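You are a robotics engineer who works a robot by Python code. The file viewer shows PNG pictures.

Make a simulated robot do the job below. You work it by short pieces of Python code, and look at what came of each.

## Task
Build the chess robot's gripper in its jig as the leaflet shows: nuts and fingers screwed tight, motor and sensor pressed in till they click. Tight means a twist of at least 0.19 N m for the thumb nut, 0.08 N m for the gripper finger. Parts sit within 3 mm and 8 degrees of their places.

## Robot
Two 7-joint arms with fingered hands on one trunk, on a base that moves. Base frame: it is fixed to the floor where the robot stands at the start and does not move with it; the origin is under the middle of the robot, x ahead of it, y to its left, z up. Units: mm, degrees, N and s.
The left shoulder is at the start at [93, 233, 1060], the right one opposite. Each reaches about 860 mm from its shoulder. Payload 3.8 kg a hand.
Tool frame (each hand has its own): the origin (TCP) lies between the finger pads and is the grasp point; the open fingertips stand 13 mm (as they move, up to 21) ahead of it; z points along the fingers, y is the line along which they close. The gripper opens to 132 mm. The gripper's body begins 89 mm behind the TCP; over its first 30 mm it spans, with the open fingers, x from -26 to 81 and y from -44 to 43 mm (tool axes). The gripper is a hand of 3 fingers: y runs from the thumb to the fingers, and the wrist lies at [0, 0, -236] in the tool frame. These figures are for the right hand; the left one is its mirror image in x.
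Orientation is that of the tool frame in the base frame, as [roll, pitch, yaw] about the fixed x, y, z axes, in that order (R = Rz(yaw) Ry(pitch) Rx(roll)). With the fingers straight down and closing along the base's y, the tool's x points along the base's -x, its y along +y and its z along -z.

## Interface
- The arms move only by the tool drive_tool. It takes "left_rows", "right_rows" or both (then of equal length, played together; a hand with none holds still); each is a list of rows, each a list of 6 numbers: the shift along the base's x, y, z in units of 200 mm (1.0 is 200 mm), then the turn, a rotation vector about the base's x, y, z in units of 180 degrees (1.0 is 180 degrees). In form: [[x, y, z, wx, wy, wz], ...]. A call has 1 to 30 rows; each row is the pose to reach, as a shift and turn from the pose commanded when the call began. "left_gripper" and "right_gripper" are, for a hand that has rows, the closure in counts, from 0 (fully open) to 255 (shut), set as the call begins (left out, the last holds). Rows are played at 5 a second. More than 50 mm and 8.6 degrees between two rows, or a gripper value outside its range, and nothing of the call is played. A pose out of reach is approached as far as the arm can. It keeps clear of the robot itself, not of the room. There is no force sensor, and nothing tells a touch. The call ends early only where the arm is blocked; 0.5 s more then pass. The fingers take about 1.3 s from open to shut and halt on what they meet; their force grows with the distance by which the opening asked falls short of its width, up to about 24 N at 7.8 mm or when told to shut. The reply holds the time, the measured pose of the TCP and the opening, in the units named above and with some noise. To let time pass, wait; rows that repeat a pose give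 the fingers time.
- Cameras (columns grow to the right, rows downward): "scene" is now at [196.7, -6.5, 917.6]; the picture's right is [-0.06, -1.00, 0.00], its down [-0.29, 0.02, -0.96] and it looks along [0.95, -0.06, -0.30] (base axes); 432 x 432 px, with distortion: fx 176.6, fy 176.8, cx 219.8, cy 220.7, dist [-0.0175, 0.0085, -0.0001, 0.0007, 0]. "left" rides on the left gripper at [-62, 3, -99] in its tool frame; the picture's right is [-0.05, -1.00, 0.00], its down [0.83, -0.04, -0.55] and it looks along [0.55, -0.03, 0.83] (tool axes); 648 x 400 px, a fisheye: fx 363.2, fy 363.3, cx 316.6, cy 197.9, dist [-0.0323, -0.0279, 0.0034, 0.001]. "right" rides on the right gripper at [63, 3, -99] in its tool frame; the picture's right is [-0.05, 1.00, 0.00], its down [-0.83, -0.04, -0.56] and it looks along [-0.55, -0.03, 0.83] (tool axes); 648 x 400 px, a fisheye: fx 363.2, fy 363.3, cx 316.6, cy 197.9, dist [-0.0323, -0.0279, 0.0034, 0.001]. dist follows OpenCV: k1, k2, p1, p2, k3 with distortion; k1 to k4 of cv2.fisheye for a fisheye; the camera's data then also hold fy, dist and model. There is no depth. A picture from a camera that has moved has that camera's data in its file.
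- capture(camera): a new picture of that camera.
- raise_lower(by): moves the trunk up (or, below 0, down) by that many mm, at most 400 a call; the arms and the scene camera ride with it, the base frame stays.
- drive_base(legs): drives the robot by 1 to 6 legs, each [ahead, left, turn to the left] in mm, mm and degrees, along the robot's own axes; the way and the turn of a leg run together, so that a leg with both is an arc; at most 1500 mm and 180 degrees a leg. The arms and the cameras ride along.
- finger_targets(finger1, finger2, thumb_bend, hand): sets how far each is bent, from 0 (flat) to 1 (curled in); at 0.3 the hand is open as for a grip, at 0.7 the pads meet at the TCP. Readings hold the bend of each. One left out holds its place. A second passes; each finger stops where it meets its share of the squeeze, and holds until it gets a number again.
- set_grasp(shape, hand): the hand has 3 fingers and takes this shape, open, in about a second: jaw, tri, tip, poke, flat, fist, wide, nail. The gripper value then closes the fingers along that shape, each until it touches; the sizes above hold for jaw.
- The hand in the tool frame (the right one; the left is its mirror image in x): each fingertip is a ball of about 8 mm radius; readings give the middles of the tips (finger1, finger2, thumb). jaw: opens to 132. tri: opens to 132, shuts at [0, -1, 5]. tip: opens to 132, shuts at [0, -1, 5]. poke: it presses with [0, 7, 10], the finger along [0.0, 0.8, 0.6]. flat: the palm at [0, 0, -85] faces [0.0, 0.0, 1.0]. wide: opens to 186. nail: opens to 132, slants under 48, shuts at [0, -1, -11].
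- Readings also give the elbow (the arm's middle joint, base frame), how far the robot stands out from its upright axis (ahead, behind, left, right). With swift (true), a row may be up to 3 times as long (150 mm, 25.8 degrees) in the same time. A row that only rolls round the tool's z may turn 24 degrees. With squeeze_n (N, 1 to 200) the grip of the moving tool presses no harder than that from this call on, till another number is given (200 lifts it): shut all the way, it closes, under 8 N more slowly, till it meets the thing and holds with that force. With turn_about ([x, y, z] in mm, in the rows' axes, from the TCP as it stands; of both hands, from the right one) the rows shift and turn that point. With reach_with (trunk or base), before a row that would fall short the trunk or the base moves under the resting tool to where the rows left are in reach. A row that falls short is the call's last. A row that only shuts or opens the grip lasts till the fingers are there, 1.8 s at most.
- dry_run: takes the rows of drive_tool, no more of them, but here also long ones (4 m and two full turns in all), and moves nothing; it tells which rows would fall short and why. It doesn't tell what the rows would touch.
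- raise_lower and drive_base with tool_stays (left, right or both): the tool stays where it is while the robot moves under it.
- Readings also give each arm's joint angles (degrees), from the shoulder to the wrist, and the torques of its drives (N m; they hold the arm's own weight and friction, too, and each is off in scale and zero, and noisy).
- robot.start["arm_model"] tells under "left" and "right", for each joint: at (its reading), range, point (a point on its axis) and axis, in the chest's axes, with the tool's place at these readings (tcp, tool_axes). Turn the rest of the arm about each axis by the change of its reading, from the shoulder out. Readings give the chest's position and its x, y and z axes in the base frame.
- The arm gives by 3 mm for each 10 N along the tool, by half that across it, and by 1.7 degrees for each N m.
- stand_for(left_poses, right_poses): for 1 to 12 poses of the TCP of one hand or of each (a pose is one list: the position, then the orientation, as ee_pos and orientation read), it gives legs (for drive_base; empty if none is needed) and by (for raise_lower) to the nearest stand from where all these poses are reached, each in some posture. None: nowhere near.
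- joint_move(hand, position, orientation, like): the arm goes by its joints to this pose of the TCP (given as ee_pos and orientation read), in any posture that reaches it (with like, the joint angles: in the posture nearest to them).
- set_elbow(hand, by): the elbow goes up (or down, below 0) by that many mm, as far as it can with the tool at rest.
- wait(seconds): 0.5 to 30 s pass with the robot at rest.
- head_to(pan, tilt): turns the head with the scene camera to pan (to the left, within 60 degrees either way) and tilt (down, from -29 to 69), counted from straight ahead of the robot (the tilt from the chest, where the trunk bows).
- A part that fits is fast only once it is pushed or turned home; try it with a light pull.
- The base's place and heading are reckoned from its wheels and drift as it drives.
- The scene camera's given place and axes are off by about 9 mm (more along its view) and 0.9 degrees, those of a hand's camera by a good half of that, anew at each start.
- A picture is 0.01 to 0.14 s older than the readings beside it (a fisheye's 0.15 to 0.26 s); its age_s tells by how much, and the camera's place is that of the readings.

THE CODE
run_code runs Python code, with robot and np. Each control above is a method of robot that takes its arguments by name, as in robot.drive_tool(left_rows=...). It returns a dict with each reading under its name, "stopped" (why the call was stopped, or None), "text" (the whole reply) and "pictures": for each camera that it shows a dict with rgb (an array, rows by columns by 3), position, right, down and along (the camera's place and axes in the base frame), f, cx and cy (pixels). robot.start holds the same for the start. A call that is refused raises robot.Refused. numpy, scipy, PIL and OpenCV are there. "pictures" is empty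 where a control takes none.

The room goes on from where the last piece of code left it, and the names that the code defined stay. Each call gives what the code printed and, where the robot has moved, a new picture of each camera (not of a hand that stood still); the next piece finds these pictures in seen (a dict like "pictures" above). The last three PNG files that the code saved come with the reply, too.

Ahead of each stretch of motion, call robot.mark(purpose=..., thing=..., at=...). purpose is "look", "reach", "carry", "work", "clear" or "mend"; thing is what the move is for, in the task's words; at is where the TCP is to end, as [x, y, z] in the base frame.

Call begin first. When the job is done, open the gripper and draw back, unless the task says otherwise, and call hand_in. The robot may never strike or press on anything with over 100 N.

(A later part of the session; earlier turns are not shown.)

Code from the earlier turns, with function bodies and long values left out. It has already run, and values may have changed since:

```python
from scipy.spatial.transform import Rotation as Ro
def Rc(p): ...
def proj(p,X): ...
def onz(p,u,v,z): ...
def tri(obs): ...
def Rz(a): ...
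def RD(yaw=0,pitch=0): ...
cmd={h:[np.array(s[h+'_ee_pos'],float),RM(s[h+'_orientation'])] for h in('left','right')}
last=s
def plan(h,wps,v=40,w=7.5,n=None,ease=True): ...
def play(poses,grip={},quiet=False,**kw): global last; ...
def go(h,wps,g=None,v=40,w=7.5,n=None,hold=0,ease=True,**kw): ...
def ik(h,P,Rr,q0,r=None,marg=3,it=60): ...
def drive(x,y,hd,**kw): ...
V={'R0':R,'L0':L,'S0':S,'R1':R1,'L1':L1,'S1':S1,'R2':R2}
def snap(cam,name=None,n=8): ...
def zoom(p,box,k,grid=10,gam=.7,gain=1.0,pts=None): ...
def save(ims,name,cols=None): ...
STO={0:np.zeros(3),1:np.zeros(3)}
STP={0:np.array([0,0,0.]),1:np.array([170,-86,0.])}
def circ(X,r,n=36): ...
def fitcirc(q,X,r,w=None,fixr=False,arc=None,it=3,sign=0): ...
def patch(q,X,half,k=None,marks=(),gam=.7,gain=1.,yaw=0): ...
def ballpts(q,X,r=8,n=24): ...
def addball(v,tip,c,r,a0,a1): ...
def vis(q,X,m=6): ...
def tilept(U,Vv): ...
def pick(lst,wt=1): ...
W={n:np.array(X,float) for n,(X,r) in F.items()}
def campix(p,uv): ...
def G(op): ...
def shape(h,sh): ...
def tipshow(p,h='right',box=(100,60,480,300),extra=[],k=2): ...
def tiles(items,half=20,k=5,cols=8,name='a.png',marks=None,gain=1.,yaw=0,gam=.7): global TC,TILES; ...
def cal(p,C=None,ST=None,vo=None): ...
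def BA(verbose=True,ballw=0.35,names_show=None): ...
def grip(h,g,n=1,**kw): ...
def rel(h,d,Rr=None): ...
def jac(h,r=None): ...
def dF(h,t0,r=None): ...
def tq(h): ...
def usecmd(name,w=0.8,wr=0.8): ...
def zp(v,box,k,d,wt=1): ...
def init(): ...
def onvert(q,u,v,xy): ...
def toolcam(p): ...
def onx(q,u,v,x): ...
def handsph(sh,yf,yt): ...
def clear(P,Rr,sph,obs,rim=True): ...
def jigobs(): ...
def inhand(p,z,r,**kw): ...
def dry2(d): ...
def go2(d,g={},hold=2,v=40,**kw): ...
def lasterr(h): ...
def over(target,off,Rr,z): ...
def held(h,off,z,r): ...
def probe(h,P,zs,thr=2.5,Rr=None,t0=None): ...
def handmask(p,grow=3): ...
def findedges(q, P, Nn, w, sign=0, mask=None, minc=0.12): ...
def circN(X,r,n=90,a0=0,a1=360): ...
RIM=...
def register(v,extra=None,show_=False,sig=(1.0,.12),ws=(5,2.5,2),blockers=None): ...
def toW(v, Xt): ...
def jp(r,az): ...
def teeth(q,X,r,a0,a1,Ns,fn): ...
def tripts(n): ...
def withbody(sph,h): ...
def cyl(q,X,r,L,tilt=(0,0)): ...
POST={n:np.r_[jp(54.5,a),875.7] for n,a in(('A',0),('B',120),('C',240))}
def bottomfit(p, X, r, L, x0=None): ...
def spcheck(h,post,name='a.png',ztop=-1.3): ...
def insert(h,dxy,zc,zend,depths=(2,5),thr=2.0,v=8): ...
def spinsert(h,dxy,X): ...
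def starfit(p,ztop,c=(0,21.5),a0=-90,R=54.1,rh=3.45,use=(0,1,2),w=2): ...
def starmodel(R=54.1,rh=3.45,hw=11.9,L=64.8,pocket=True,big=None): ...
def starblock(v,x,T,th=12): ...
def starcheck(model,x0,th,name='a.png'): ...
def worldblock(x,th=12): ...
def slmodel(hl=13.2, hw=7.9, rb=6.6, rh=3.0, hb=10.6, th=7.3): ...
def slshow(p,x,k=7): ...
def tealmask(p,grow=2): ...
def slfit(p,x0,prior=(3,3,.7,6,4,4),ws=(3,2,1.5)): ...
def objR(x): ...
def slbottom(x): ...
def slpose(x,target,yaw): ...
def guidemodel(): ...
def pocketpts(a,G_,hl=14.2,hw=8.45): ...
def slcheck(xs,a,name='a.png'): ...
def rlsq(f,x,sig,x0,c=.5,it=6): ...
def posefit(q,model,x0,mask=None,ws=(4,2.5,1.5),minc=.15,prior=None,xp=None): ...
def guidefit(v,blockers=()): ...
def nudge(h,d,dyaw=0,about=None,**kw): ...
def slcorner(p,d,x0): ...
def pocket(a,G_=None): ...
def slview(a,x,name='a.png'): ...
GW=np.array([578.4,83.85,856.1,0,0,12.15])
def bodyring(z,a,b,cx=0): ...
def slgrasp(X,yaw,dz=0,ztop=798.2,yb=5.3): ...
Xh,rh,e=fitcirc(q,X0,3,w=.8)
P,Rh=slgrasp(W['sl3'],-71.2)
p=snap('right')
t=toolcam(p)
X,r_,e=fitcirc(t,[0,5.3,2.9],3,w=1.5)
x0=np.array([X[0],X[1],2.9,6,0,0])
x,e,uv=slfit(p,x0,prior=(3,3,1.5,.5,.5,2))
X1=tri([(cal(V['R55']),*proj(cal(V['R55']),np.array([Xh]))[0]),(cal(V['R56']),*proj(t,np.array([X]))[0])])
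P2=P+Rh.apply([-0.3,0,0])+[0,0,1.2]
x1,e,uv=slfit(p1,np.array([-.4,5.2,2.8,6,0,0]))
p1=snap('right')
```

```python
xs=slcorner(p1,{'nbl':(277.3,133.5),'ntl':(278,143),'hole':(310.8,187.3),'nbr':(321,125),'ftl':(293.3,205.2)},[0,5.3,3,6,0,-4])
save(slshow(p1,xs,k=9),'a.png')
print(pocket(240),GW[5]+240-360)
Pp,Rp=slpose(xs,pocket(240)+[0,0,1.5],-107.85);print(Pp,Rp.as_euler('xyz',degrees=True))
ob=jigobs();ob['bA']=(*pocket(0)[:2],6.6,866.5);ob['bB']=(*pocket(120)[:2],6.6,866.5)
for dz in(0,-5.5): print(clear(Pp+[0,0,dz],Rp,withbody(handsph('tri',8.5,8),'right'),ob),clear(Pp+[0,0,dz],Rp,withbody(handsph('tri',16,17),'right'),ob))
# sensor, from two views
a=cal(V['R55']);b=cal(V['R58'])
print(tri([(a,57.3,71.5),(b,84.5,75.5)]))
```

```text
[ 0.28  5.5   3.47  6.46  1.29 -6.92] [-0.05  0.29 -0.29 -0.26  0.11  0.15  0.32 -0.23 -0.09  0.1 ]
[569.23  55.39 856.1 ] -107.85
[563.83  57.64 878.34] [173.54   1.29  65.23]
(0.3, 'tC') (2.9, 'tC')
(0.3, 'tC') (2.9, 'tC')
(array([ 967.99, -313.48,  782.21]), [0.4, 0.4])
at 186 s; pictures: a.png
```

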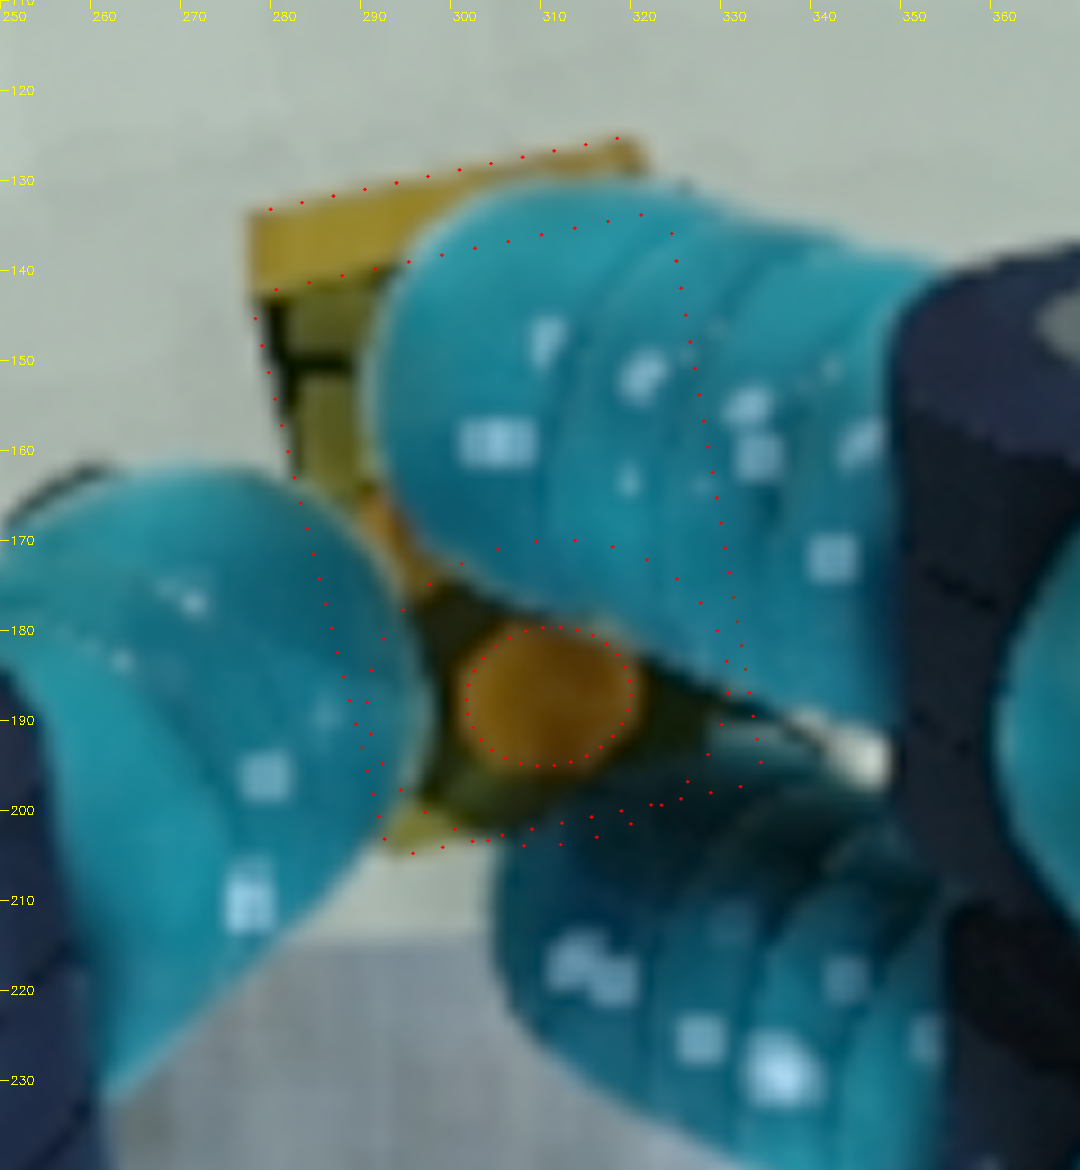

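```python
for yaw in(-107.85,72.15):
    Pp,Rp=slpose(xs,pocket(240)+[0,0,1.5],yaw);y0=Rp.as_euler('xyz',degrees=True)[2]-180;y0=(y0+180)%360-180
    f=lambda u:Rz(u*(y0+71.2))*Rh
    wps=[([960,-330,925],f(.2)),([770,-230,955],f(.5)),([620,-30,955],f(.85)),(Pp+[0,0,45],Rp),(Pp+[0,0,-6],Rp)]
    print(yaw,dry2({'right':wps}))
    q=np.array(last['right_joint angles'])
    for P_,R_ in plan('right',wps): q,e,el=ik('right',P_,R_,q)
    print(q,e)
```

```text
every row is in reach
-107.85 True
[127.56  48.86 -79.86 123.12 102.26 -89.82 169.  ] 0.13216491916934106
every row is in reach
72.15 True
[122.07  60.69 -76.47 127.73 102.26 -79.36 -18.59] 0.000863708138693916
at 186 s; pictures: scene
```

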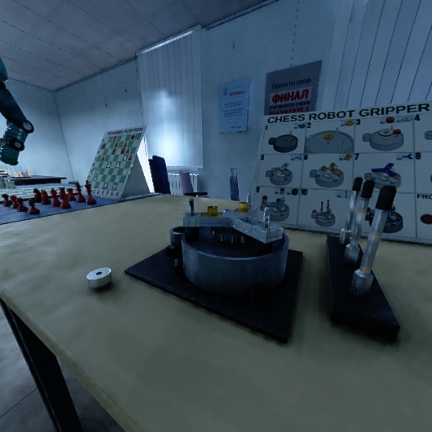

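```python
yaw=72.15
Pp,Rp=slpose(xs,pocket(240)+[0,0,1.5],yaw);y0=Rp.as_euler('xyz',degrees=True)[2]-180;y0=(y0+180)%360-180
wps=[([960,-330,925],f(.2)),([770,-230,955],f(.5)),([630,-40,955],f(.85)),(Pp+[4,-2,50],Rp),(Pp+[0,0,22],Rp)]
robot.mark(purpose='carry',thing='third slider',at=[float(x) for x in Pp+[0,0,-5.5]])
go('right',wps,v=42,hold=2)
v,d,dyaw,G_,b=slview(240,xs)
```

```text
t 191.0 stopped None
  right [574.0, 53.0, 902.4] [173.4, 1.0, -114.8] open 0.1 q [126.1, 61.7, -75.5, 126.4, 107.3, -80.8, -19.8] err [-0.64 -0.13  2.06]
R59 tcp [573.32  54.34 900.65] err [-1.33  1.21  0.31] rot err [-0.05  0.24 -0.07] tips [[11.8, 7.3, 5.3], [-12.2, 9.9, 6.0], [-0.4, -7.9, 4.1]] 0.1
R59 reg [-0.63 -1.    0.87 -0.03  0.07  0.01] n 116 med px 0.23
guide [578.46  84.02 856.11  -0.     0.    12.23] 0.3606508090759259 45
bottom [567.89  54.8  880.55] d [  1.44   0.74 -24.44] along/across [-1.15  1.14] dyaw 0.10918784638556644 axis [-0.18 -0.06]
at 191 s; pictures: scene, right, a.png
```

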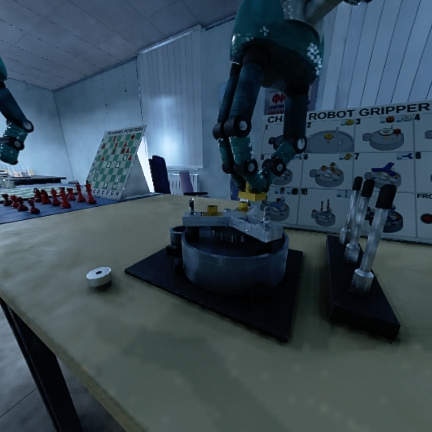

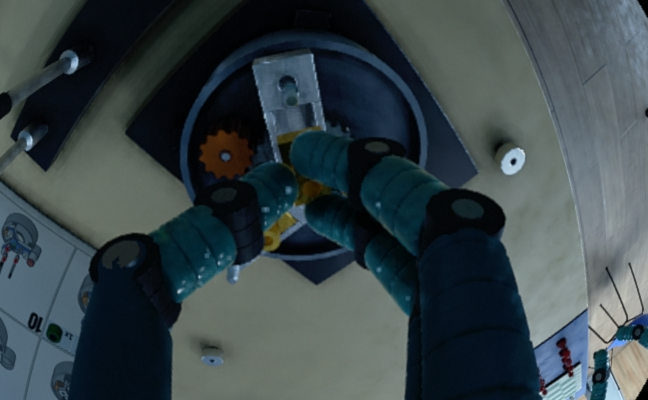

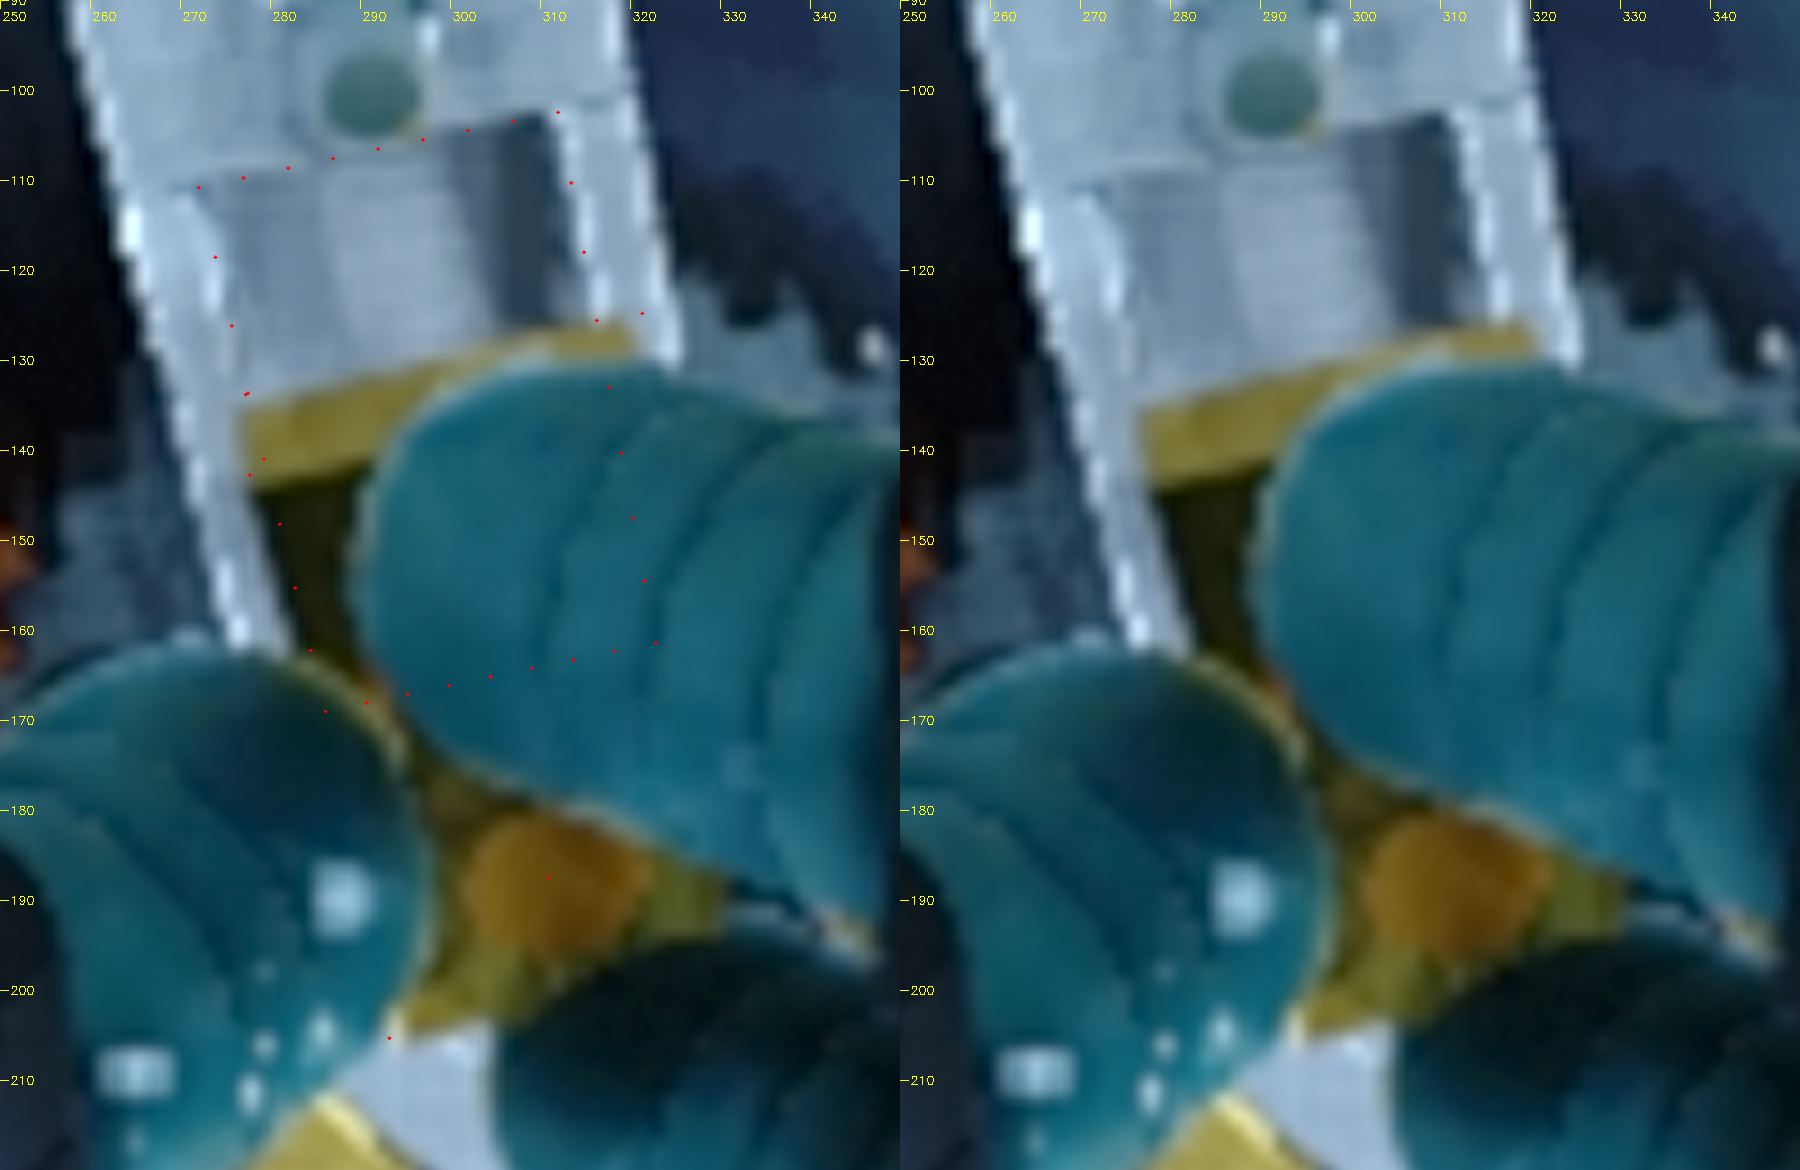

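```python
p=V[v]
xs=slcorner(p,{'nbl':(276.3,135.6),'ntl':(277.3,144.7),'hole':(311.8,188.5),'nbr':(320,125.8),'ftl':(294.3,206)},xs)
b=toW(v,slbottom(xs));Rw=Ro.from_matrix(Rc(cal(p))@Rc(toolcam(p)).T)*objR(xs)
Rt=RD(G_[5]+60);dR=Rt*Rw.inv();print(np.degrees(dR.as_rotvec()))
tgt=pocket(240,G_)+Rz(72.2).apply([.4,0,0])+[0,0,1.8]
Pc,Rcur=cmd['right'];bc=Pc+Rcur.apply(slbottom(xs));off=b-bc;print('world-cmd',off)
Rn=dR*Rcur;Pn=tgt-off-Rn.apply(slbottom(xs));print(Pn,Pn-Pc)
tips=np.array(last['right_fingertips']);T=Pn+off+Rn.apply(tips);print(T,np.linalg.norm(T[:,:2]-POST['C'][:2],axis=1))
go('right',[(Pn+[0,0,12],Rn),(Pn,Rn)],v=9,hold=2)
v,d,dyaw,G_,b=slview(240,xs)
```

```text
[-0.33  5.74  3.76  7.71  1.83 -8.14] [ 0.08  0.04 -0.01  0.12 -0.06  0.02  0.1  -0.37 -0.11  0.21]
[ 1.08  0.71 -1.09]
world-cmd [-1.34 -0.59  0.95]
[576.11  53.41 877.82] [  1.47   0.28 -22.52]
[[562.55  45.81 874.08]
 [570.62  68.57 874.54]
 [581.58  50.16 873.68]] [13.04 36.91 26.59]
t 192.5 stopped None
  right [576.7, 53.3, 878.7] [172.5, 1.4, -115.7] open 0.1 q [124.0, 62.1, -77.9, 127.8, 103.8, -77.6, -18.9] err [ 0.59 -0.11  0.88]
R60 tcp [574.51  52.96 878.84] err [-1.6  -0.46  1.02] rot err [-0.41  0.09  0.16] tips [[11.8, 7.3, 5.3], [-12.2, 9.9, 6.0], [-0.4, -7.9, 4.1]] 0.1
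R60 reg [-0.54 -0.34 -0.16 -0.08  0.08  0.01] n 114 med px 0.24
guide [578.26  83.74 856.1   -0.     0.    12.11] 0.29436164539529164 49
bottom [569.43  55.74 857.07] d [-0.35 -0.45 -0.97] along/across [ 0.54 -0.19] dyaw -0.22993539679339392 axis [ 0.06 -0.23]
at 193 s; pictures: scene, right, a.png
```

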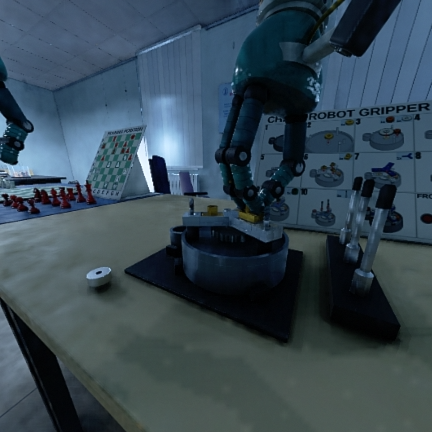

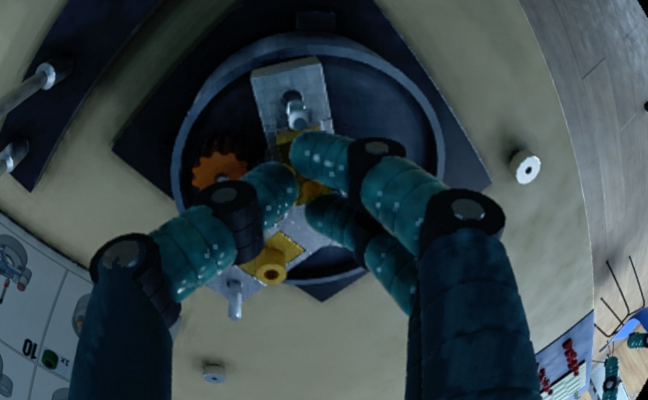

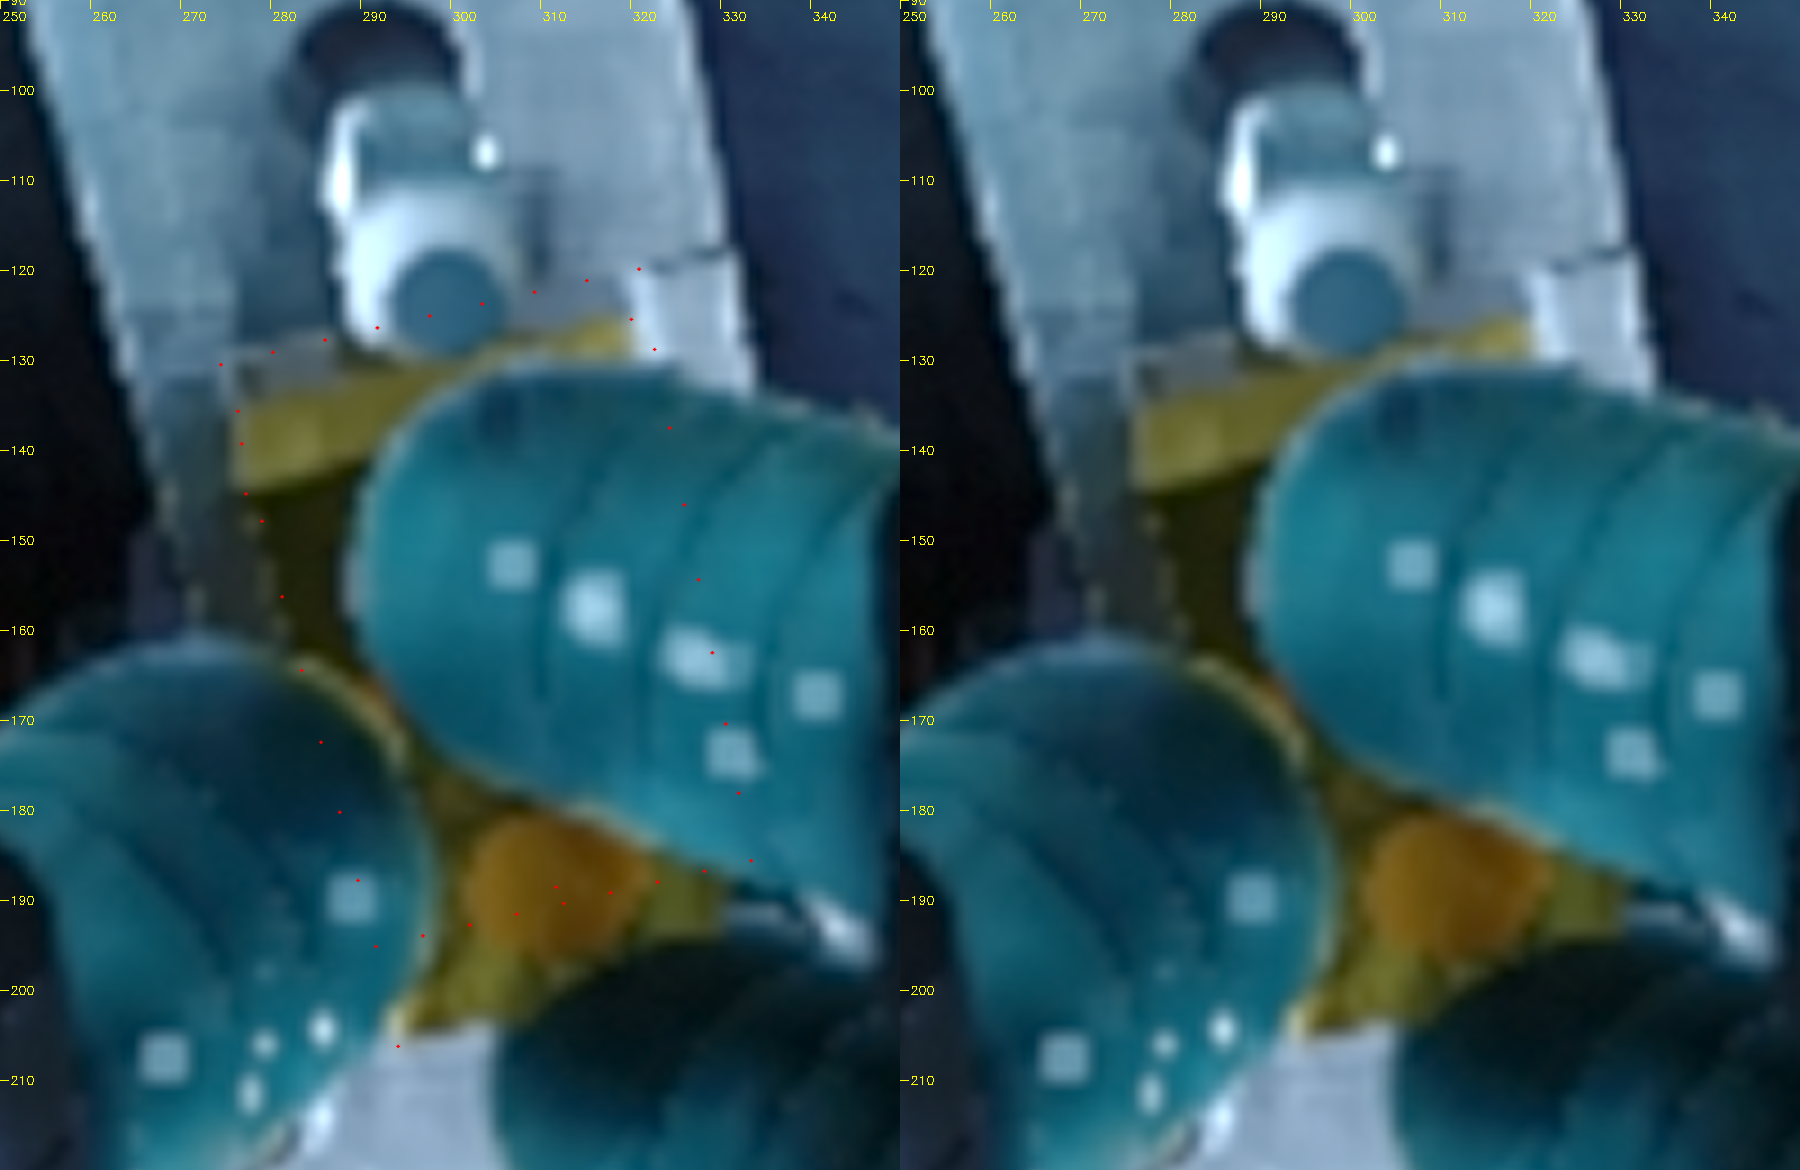

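```python
dxy=Rz(G_[5]+240).apply([.3,-.2,0]);P=cmd['right'][0]+dxy
t0=tq('right');z0=cmd['right'][0][2]
ok=probe('right',P,[z0-2.8,z0-5.6],thr=2.5,t0=t0);print(ok)
if ok:
    v,d,dyaw,G_,b=slview(240,xs)
```

```text
z 875.0193177795097 F -1.5 read [ 0.07  0.91 -1.32] cam [-0.65 -0.18 -1.38]
z 872.2193177795097 F -0.6 read [-0.73 -0.39  0.08] cam [-0.52 -0.93 -1.15]
True
R61 tcp [575.31  52.26 871.07] err [-0.52 -0.93 -1.15] rot err [-0.54  0.17  0.22] tips [[11.8, 7.3, 5.3], [-12.2, 9.9, 6.0], [-0.4, -7.9, 4.1]] 0.1
R61 reg [-0.63  0.12  2.31 -0.01  0.07  0.01] n 115 med px 0.24
guide [578.26  83.81 856.11  -0.     0.    12.15] 0.254276379412972 47
bottom [569.49  55.92 853.17] d [-0.39 -0.57  2.93] along/across [ 0.67 -0.2 ] dyaw -0.22141252219824992 axis [ 0.03 -0.22]
at 194 s; pictures: scene, right, a.png
```

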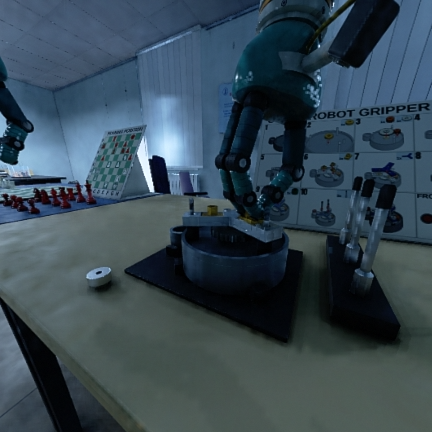

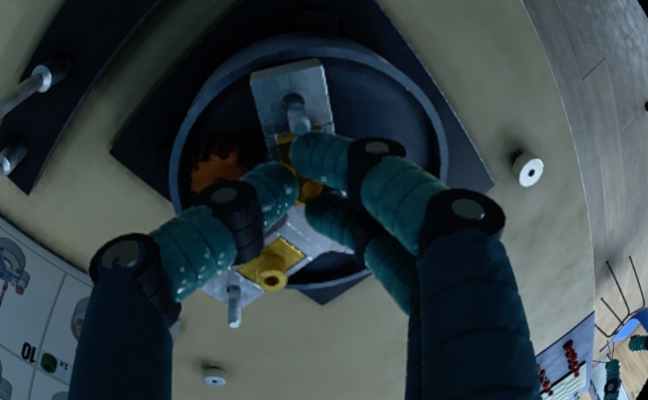

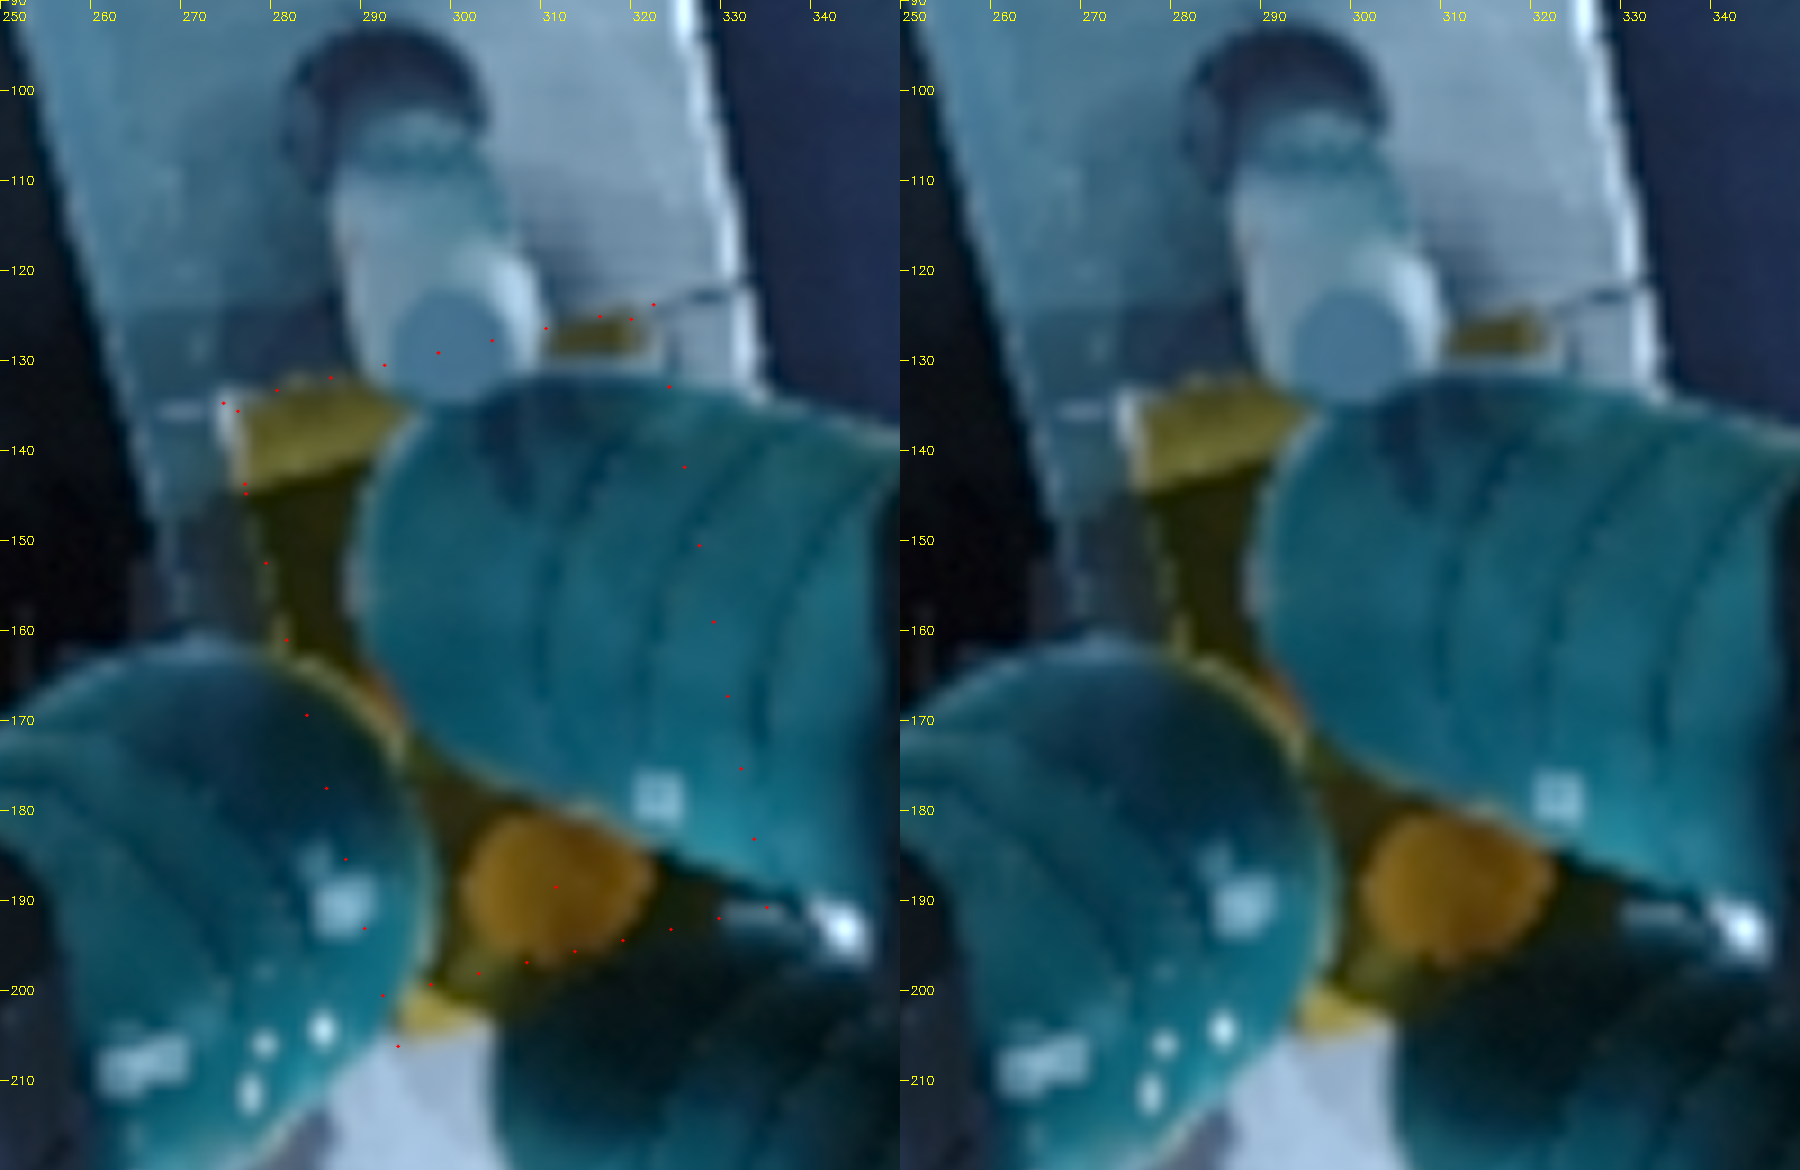

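```python
z0=cmd['right'][0][2]
ok=probe('right',P,[z0-2.8],thr=3,t0=t0)
robot.mark(purpose='clear',thing='third slider',at=[float(P[0]),float(P[1]),945.])
grip('right',G(16),n=2,quiet=True)
go('right',[rel('right',[0,0,25]),([P[0],P[1],945],RD(55))],v=25,hold=2)
p=snap('right');v=p['name'];usecmd(v,.6,.5);register(v,blockers=worldblock(GW));q=cal(p)
ims=[]
for a in(0,120,240):
    c=pocket(a)+[0,0,10.5];X,r_,e=fitcirc(q,c,3,w=1.5);print(a,X,r_,e,X-c)
    ims.append(patch(q,pocket(a),22,10,marks=[circ(c,6.6,16),pocketpts(a,GW)],gain=1.4))
save(ims,'a.png')
```

```text
z 869.4193177795097 F -0.6 read [-0.23  0.31  0.08] cam [ 0.75 -1.48  0.32]
t 197.0 stopped None
  right [575.7, 53.2, 945.7] [-179.8, -0.2, -124.8] open 15.5 q [135.7, 58.4, -77.0, 121.6, 113.9, -88.3, -9.2] err [-0.13  0.01  0.7 ]
R62 tcp [575.86  52.16 945.06] err [ 0.03 -1.02  0.06] rot err [-0.19 -0.02  0.25] tips [[11.3, 15.6, 4.8], [-12.5, 16.5, 5.7], [0.0, -17.3, 3.9]] 15.5
R62 reg [-1.12  0.15  0.21  0.02  0.04  0.01] n 120 med px 0.25
0 [606.14  90.59 866.6 ] 2.685942118928139 0.03659319676652184 [-1.49  0.45  0.  ]
120 [557.6  106.24 866.6 ] 3.1600530798794835 0.08562170635646255 [-0.74  0.23  0.  ]
240 [568.21  55.89 866.6 ] 3.0092614773452624 0.04185250272602642 [-1.03  0.5   0.  ]
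at 197 s; pictures: scene, right, a.png
```

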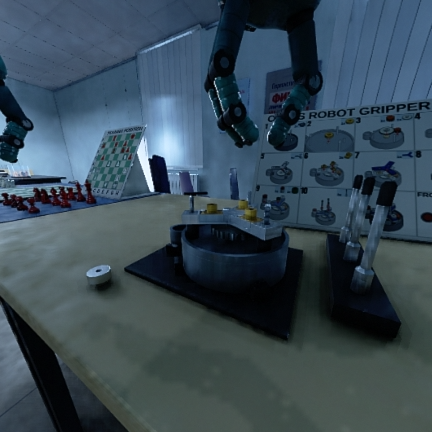

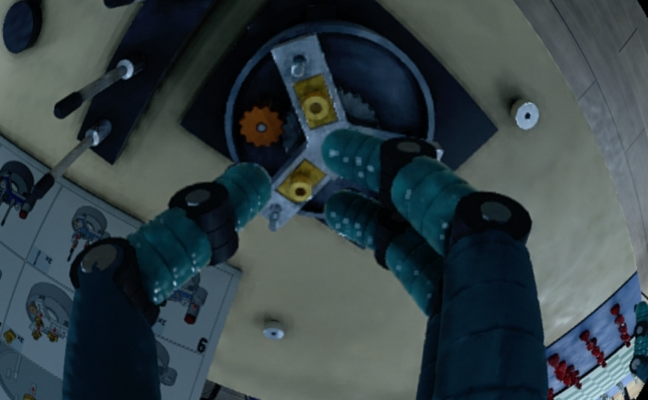

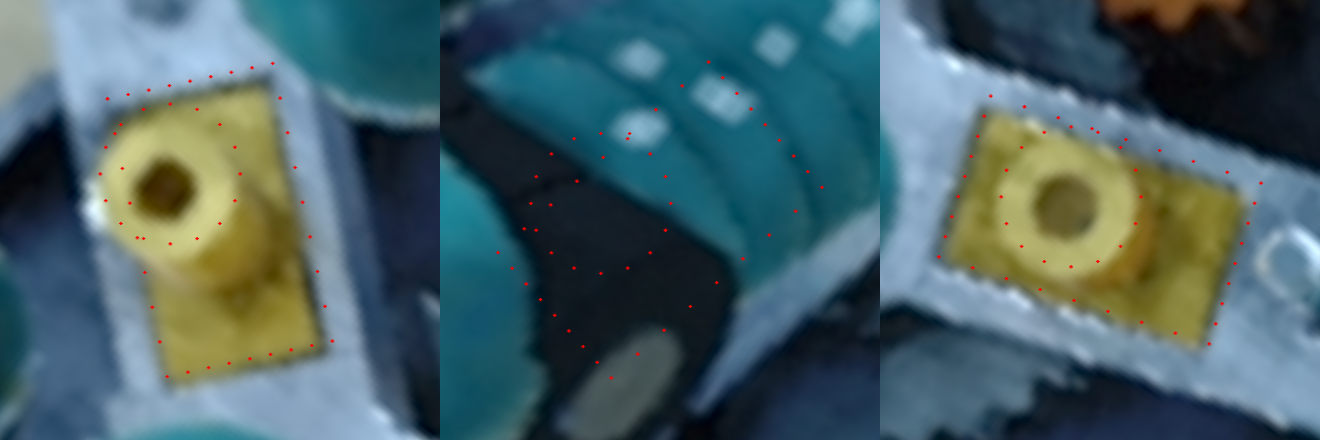

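```python
s=snap('scene',n=16);register(s['name'],sig=(3,.1),ws=(3,2,1.5));qs=cal(s)
q=cal(V['R54'])
for z in(820,825,830):
    X0=onz(q,331.5,45.5,z);print(z,fitcirc(q,X0,17,w=2.5),fitcirc(q,X0,13.5,w=2))
save([zoom(qs,(80,250,120,295),20,5,gain=1.2),zoom(qs,(330,165,410,310),6,10,gain=1.3),zoom(q,(280,0,380,100),9,10,gain=1.8),zoom(qs,(160,190,300,300),7,10,gain=1.6)],'a.png',2)
```

```text
S21
S21 reg [-3.13 -0.95 -3.04  0.39 -0.91  0.  ] n 154 med px 0.25
820 (array([559.83, 170.81, 820.  ]), np.float64(19.380590827294725), np.float64(0.06218665421216288)) (array([559.8 , 170.76, 820.  ]), np.float64(13.861968289884635), np.float64(0.06772675935497074))
825 (array([559.36, 170.12, 825.  ]), np.float64(18.957385444789793), np.float64(0.04933635714794698)) (array([559.34, 170.07, 825.  ]), np.float64(13.565286244554226), np.float64(0.05882071575015835))
830 (array([558.9 , 169.41, 830.  ]), np.float64(18.529954137054204), np.float64(0.06914420421762146)) (array([558.86, 169.37, 830.  ]), np.float64(13.25963772852753), np.float64(0.05608992483006564))
at 197 s; pictures: a.png
```

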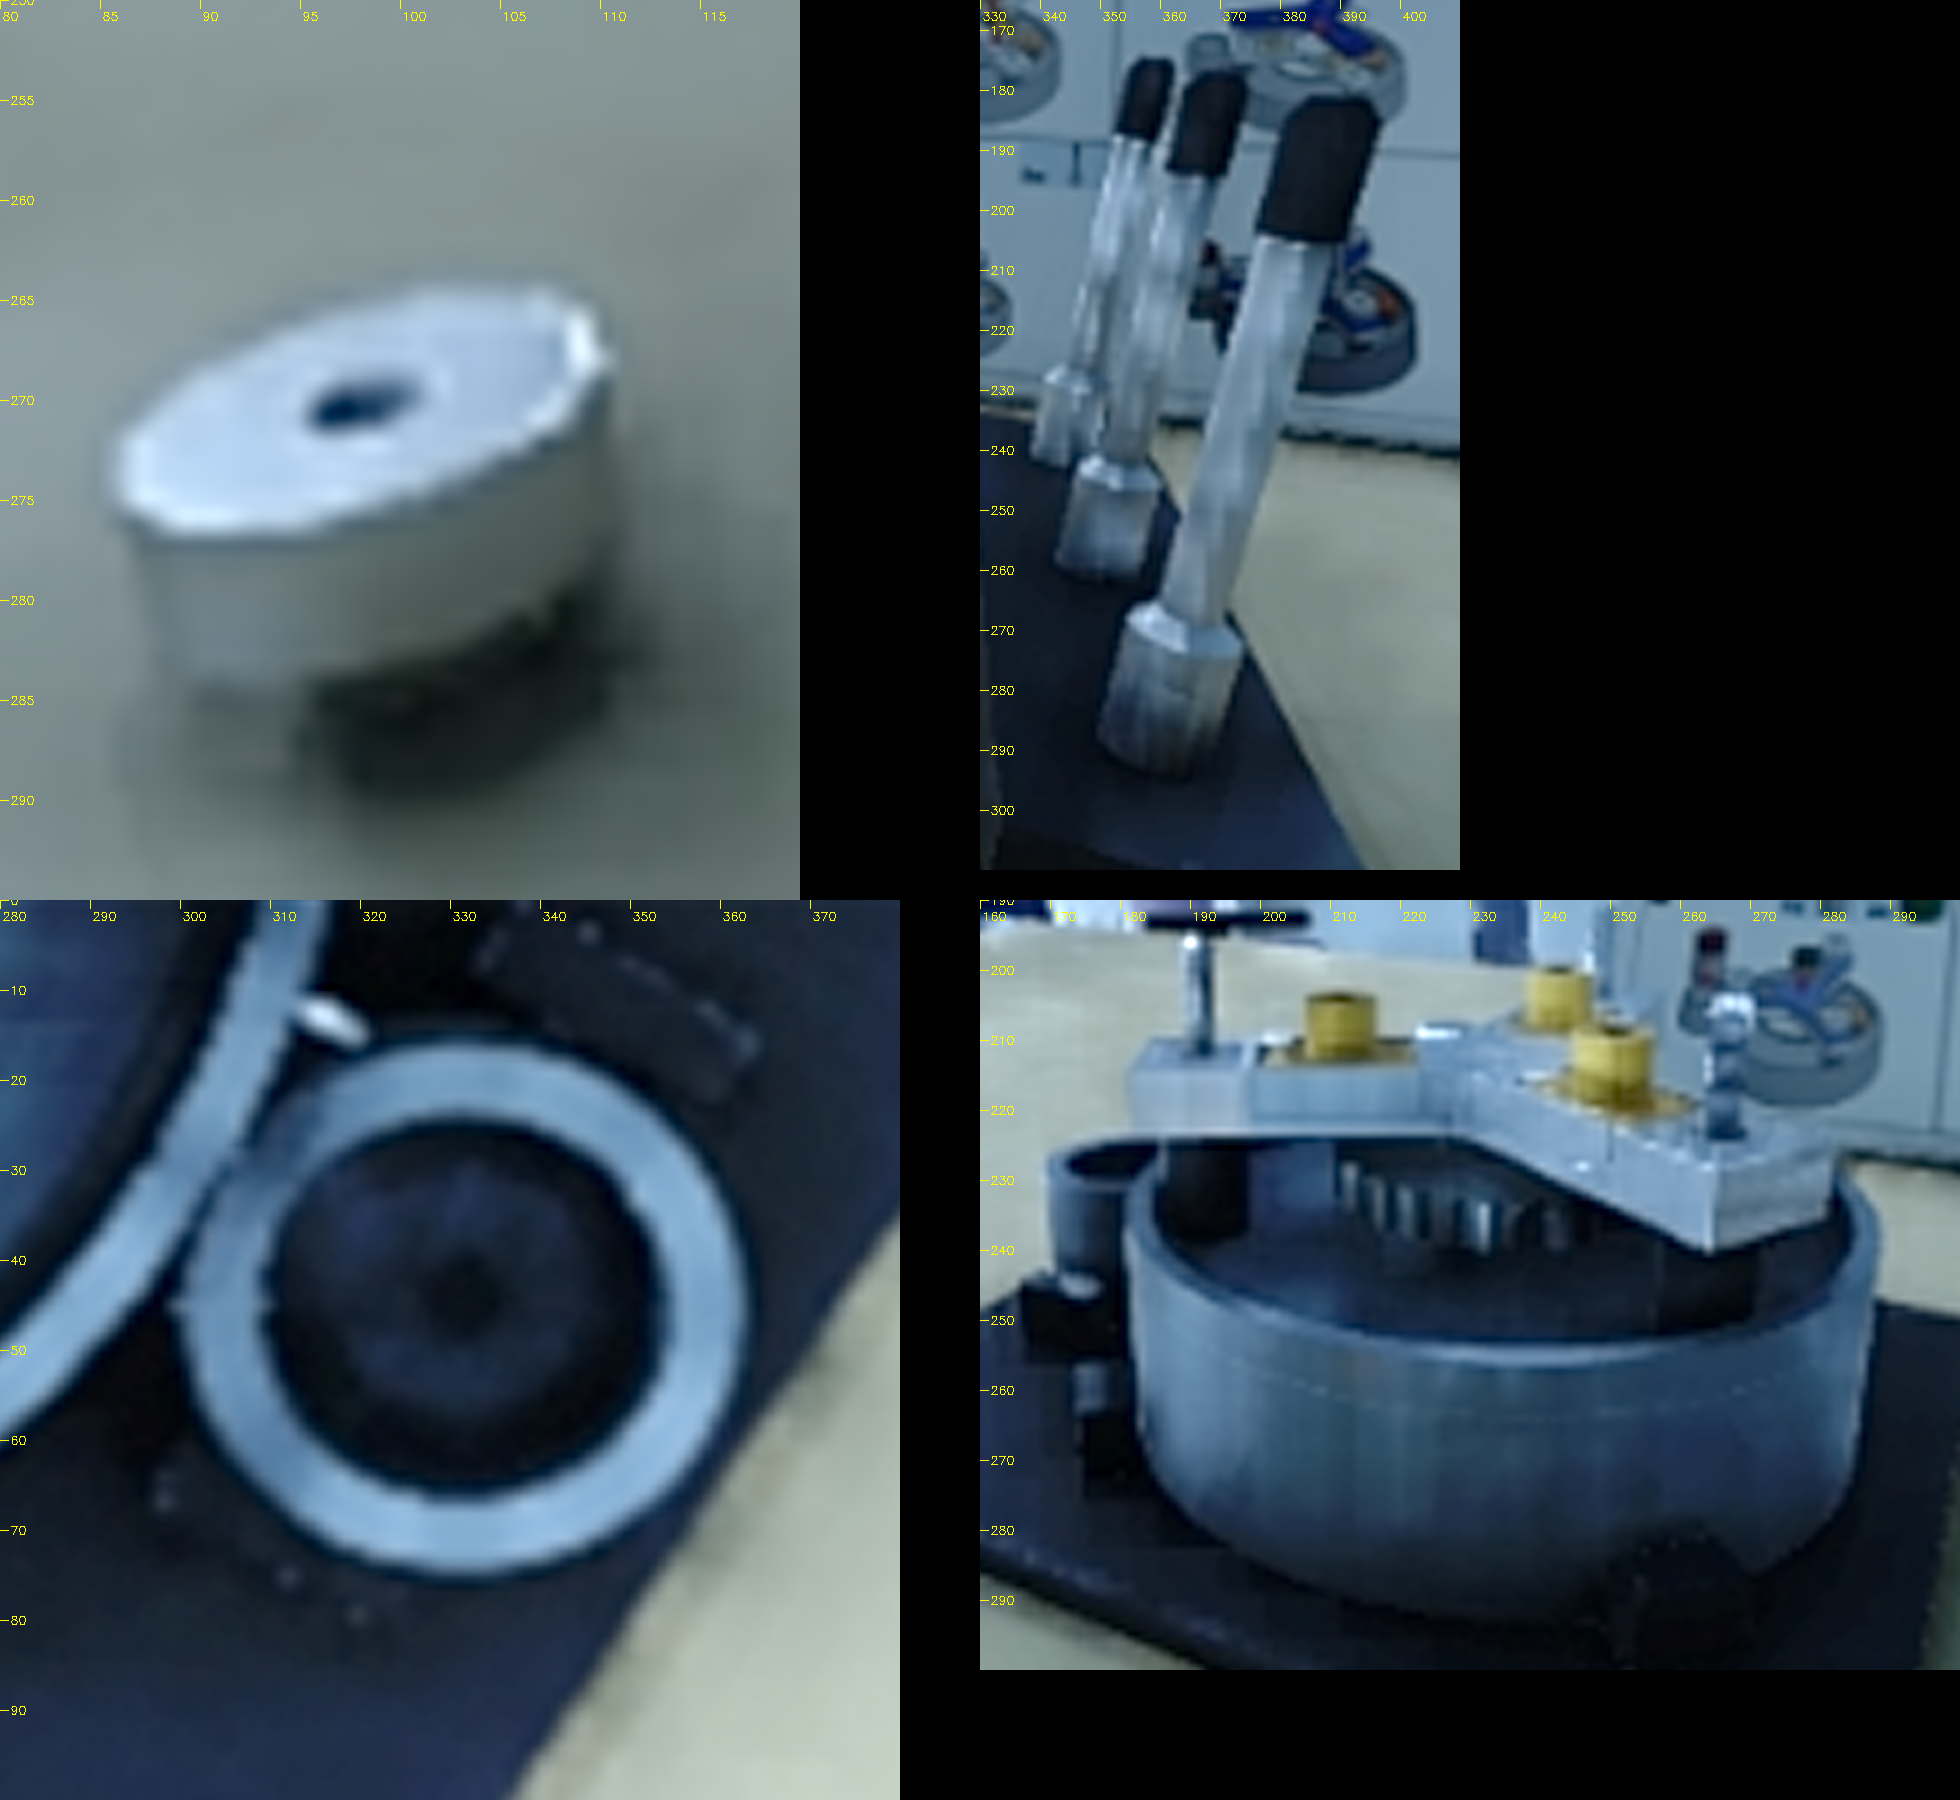

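```python
W['cup']=np.array([559.4,169.5,829.8])
robot.mark(purpose='reach',thing='cover',at=[553.,-229.,806.])
pc={h:[cmd[h][0].copy(),cmd[h][1]] for h in cmd};b0=last['robot x, y, heading']
r=drive(170.4,-86.5,13)
STAND=3;STO[3]=np.zeros(3);STP[3]=np.array([170.4,-86.5,0])
b1=r['robot x, y, heading'];print(b0,b1)
for h in cmd:
    Rr=Rz(b1[2]-b0[2]);print(h,Rr.apply(pc[h][0]-[b0[0],b0[1],0])+[b1[0],b1[1],0],(Rr*pc[h][1]).as_euler('xyz',degrees=True),cmd[h][0])
p=snap('right');s=snap('scene');l=snap('left')
save([zoom(cal(p),(0,0,648,400),2,0,gain=1.3,pts=np.vstack([proj(cal(p),circ(RIM[:3],RIM[4],40))]))],'a.png')
```

```text
t 199.0 stopped None
  left [545.4, 290.6, 929.5] [-180.0, 0.0, -85.6] open 16.7 q [126.6, 92.6, -81.9, 116.8, -71.3, 91.5, 44.1] err [0. 0. 0.]
  right [550.1, -62.2, 944.8] [-179.9, -0.1, -155.1] open 15.5 q [135.7, 58.4, -77.0, 121.7, 113.9, -88.2, -9.2] err [0. 0. 0.]
[167.4, -86.9, 12.4] [215.3, -74.9, 1044.8] [512.0, 280.0, 577.0, 416.0]
[259.2, -159.8, 43.0] [167.4, -86.9, 12.4]
left [544.27 288.89 930.  ] [-180.     0.   -85.6] [545.4 290.6 929.5]
right [548.36 -64.75 945.  ] [ 180.     0.  -155.6] [550.1 -62.2 944.8]
R63 tcp [549.7  -62.81 944.84] err [-0.4  -0.61  0.04] rot err [ 0.    0.06 -0.03] tips [[11.3, 15.6, 4.8], [-12.5, 16.5, 5.7], [0.0, -17.3, 3.9]] 15.5
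S22
L24 tcp [546.28 290.14 929.53] err [ 0.88 -0.46  0.03] rot err [ 0.07 -0.02 -0.11] tips [[-11.9, 17.1, 5.8], [12.4, 17.2, 5.7], [-0.6, -17.3, 3.8]] 16.7
at 199 s; pictures: scene, right, left, a.png
```

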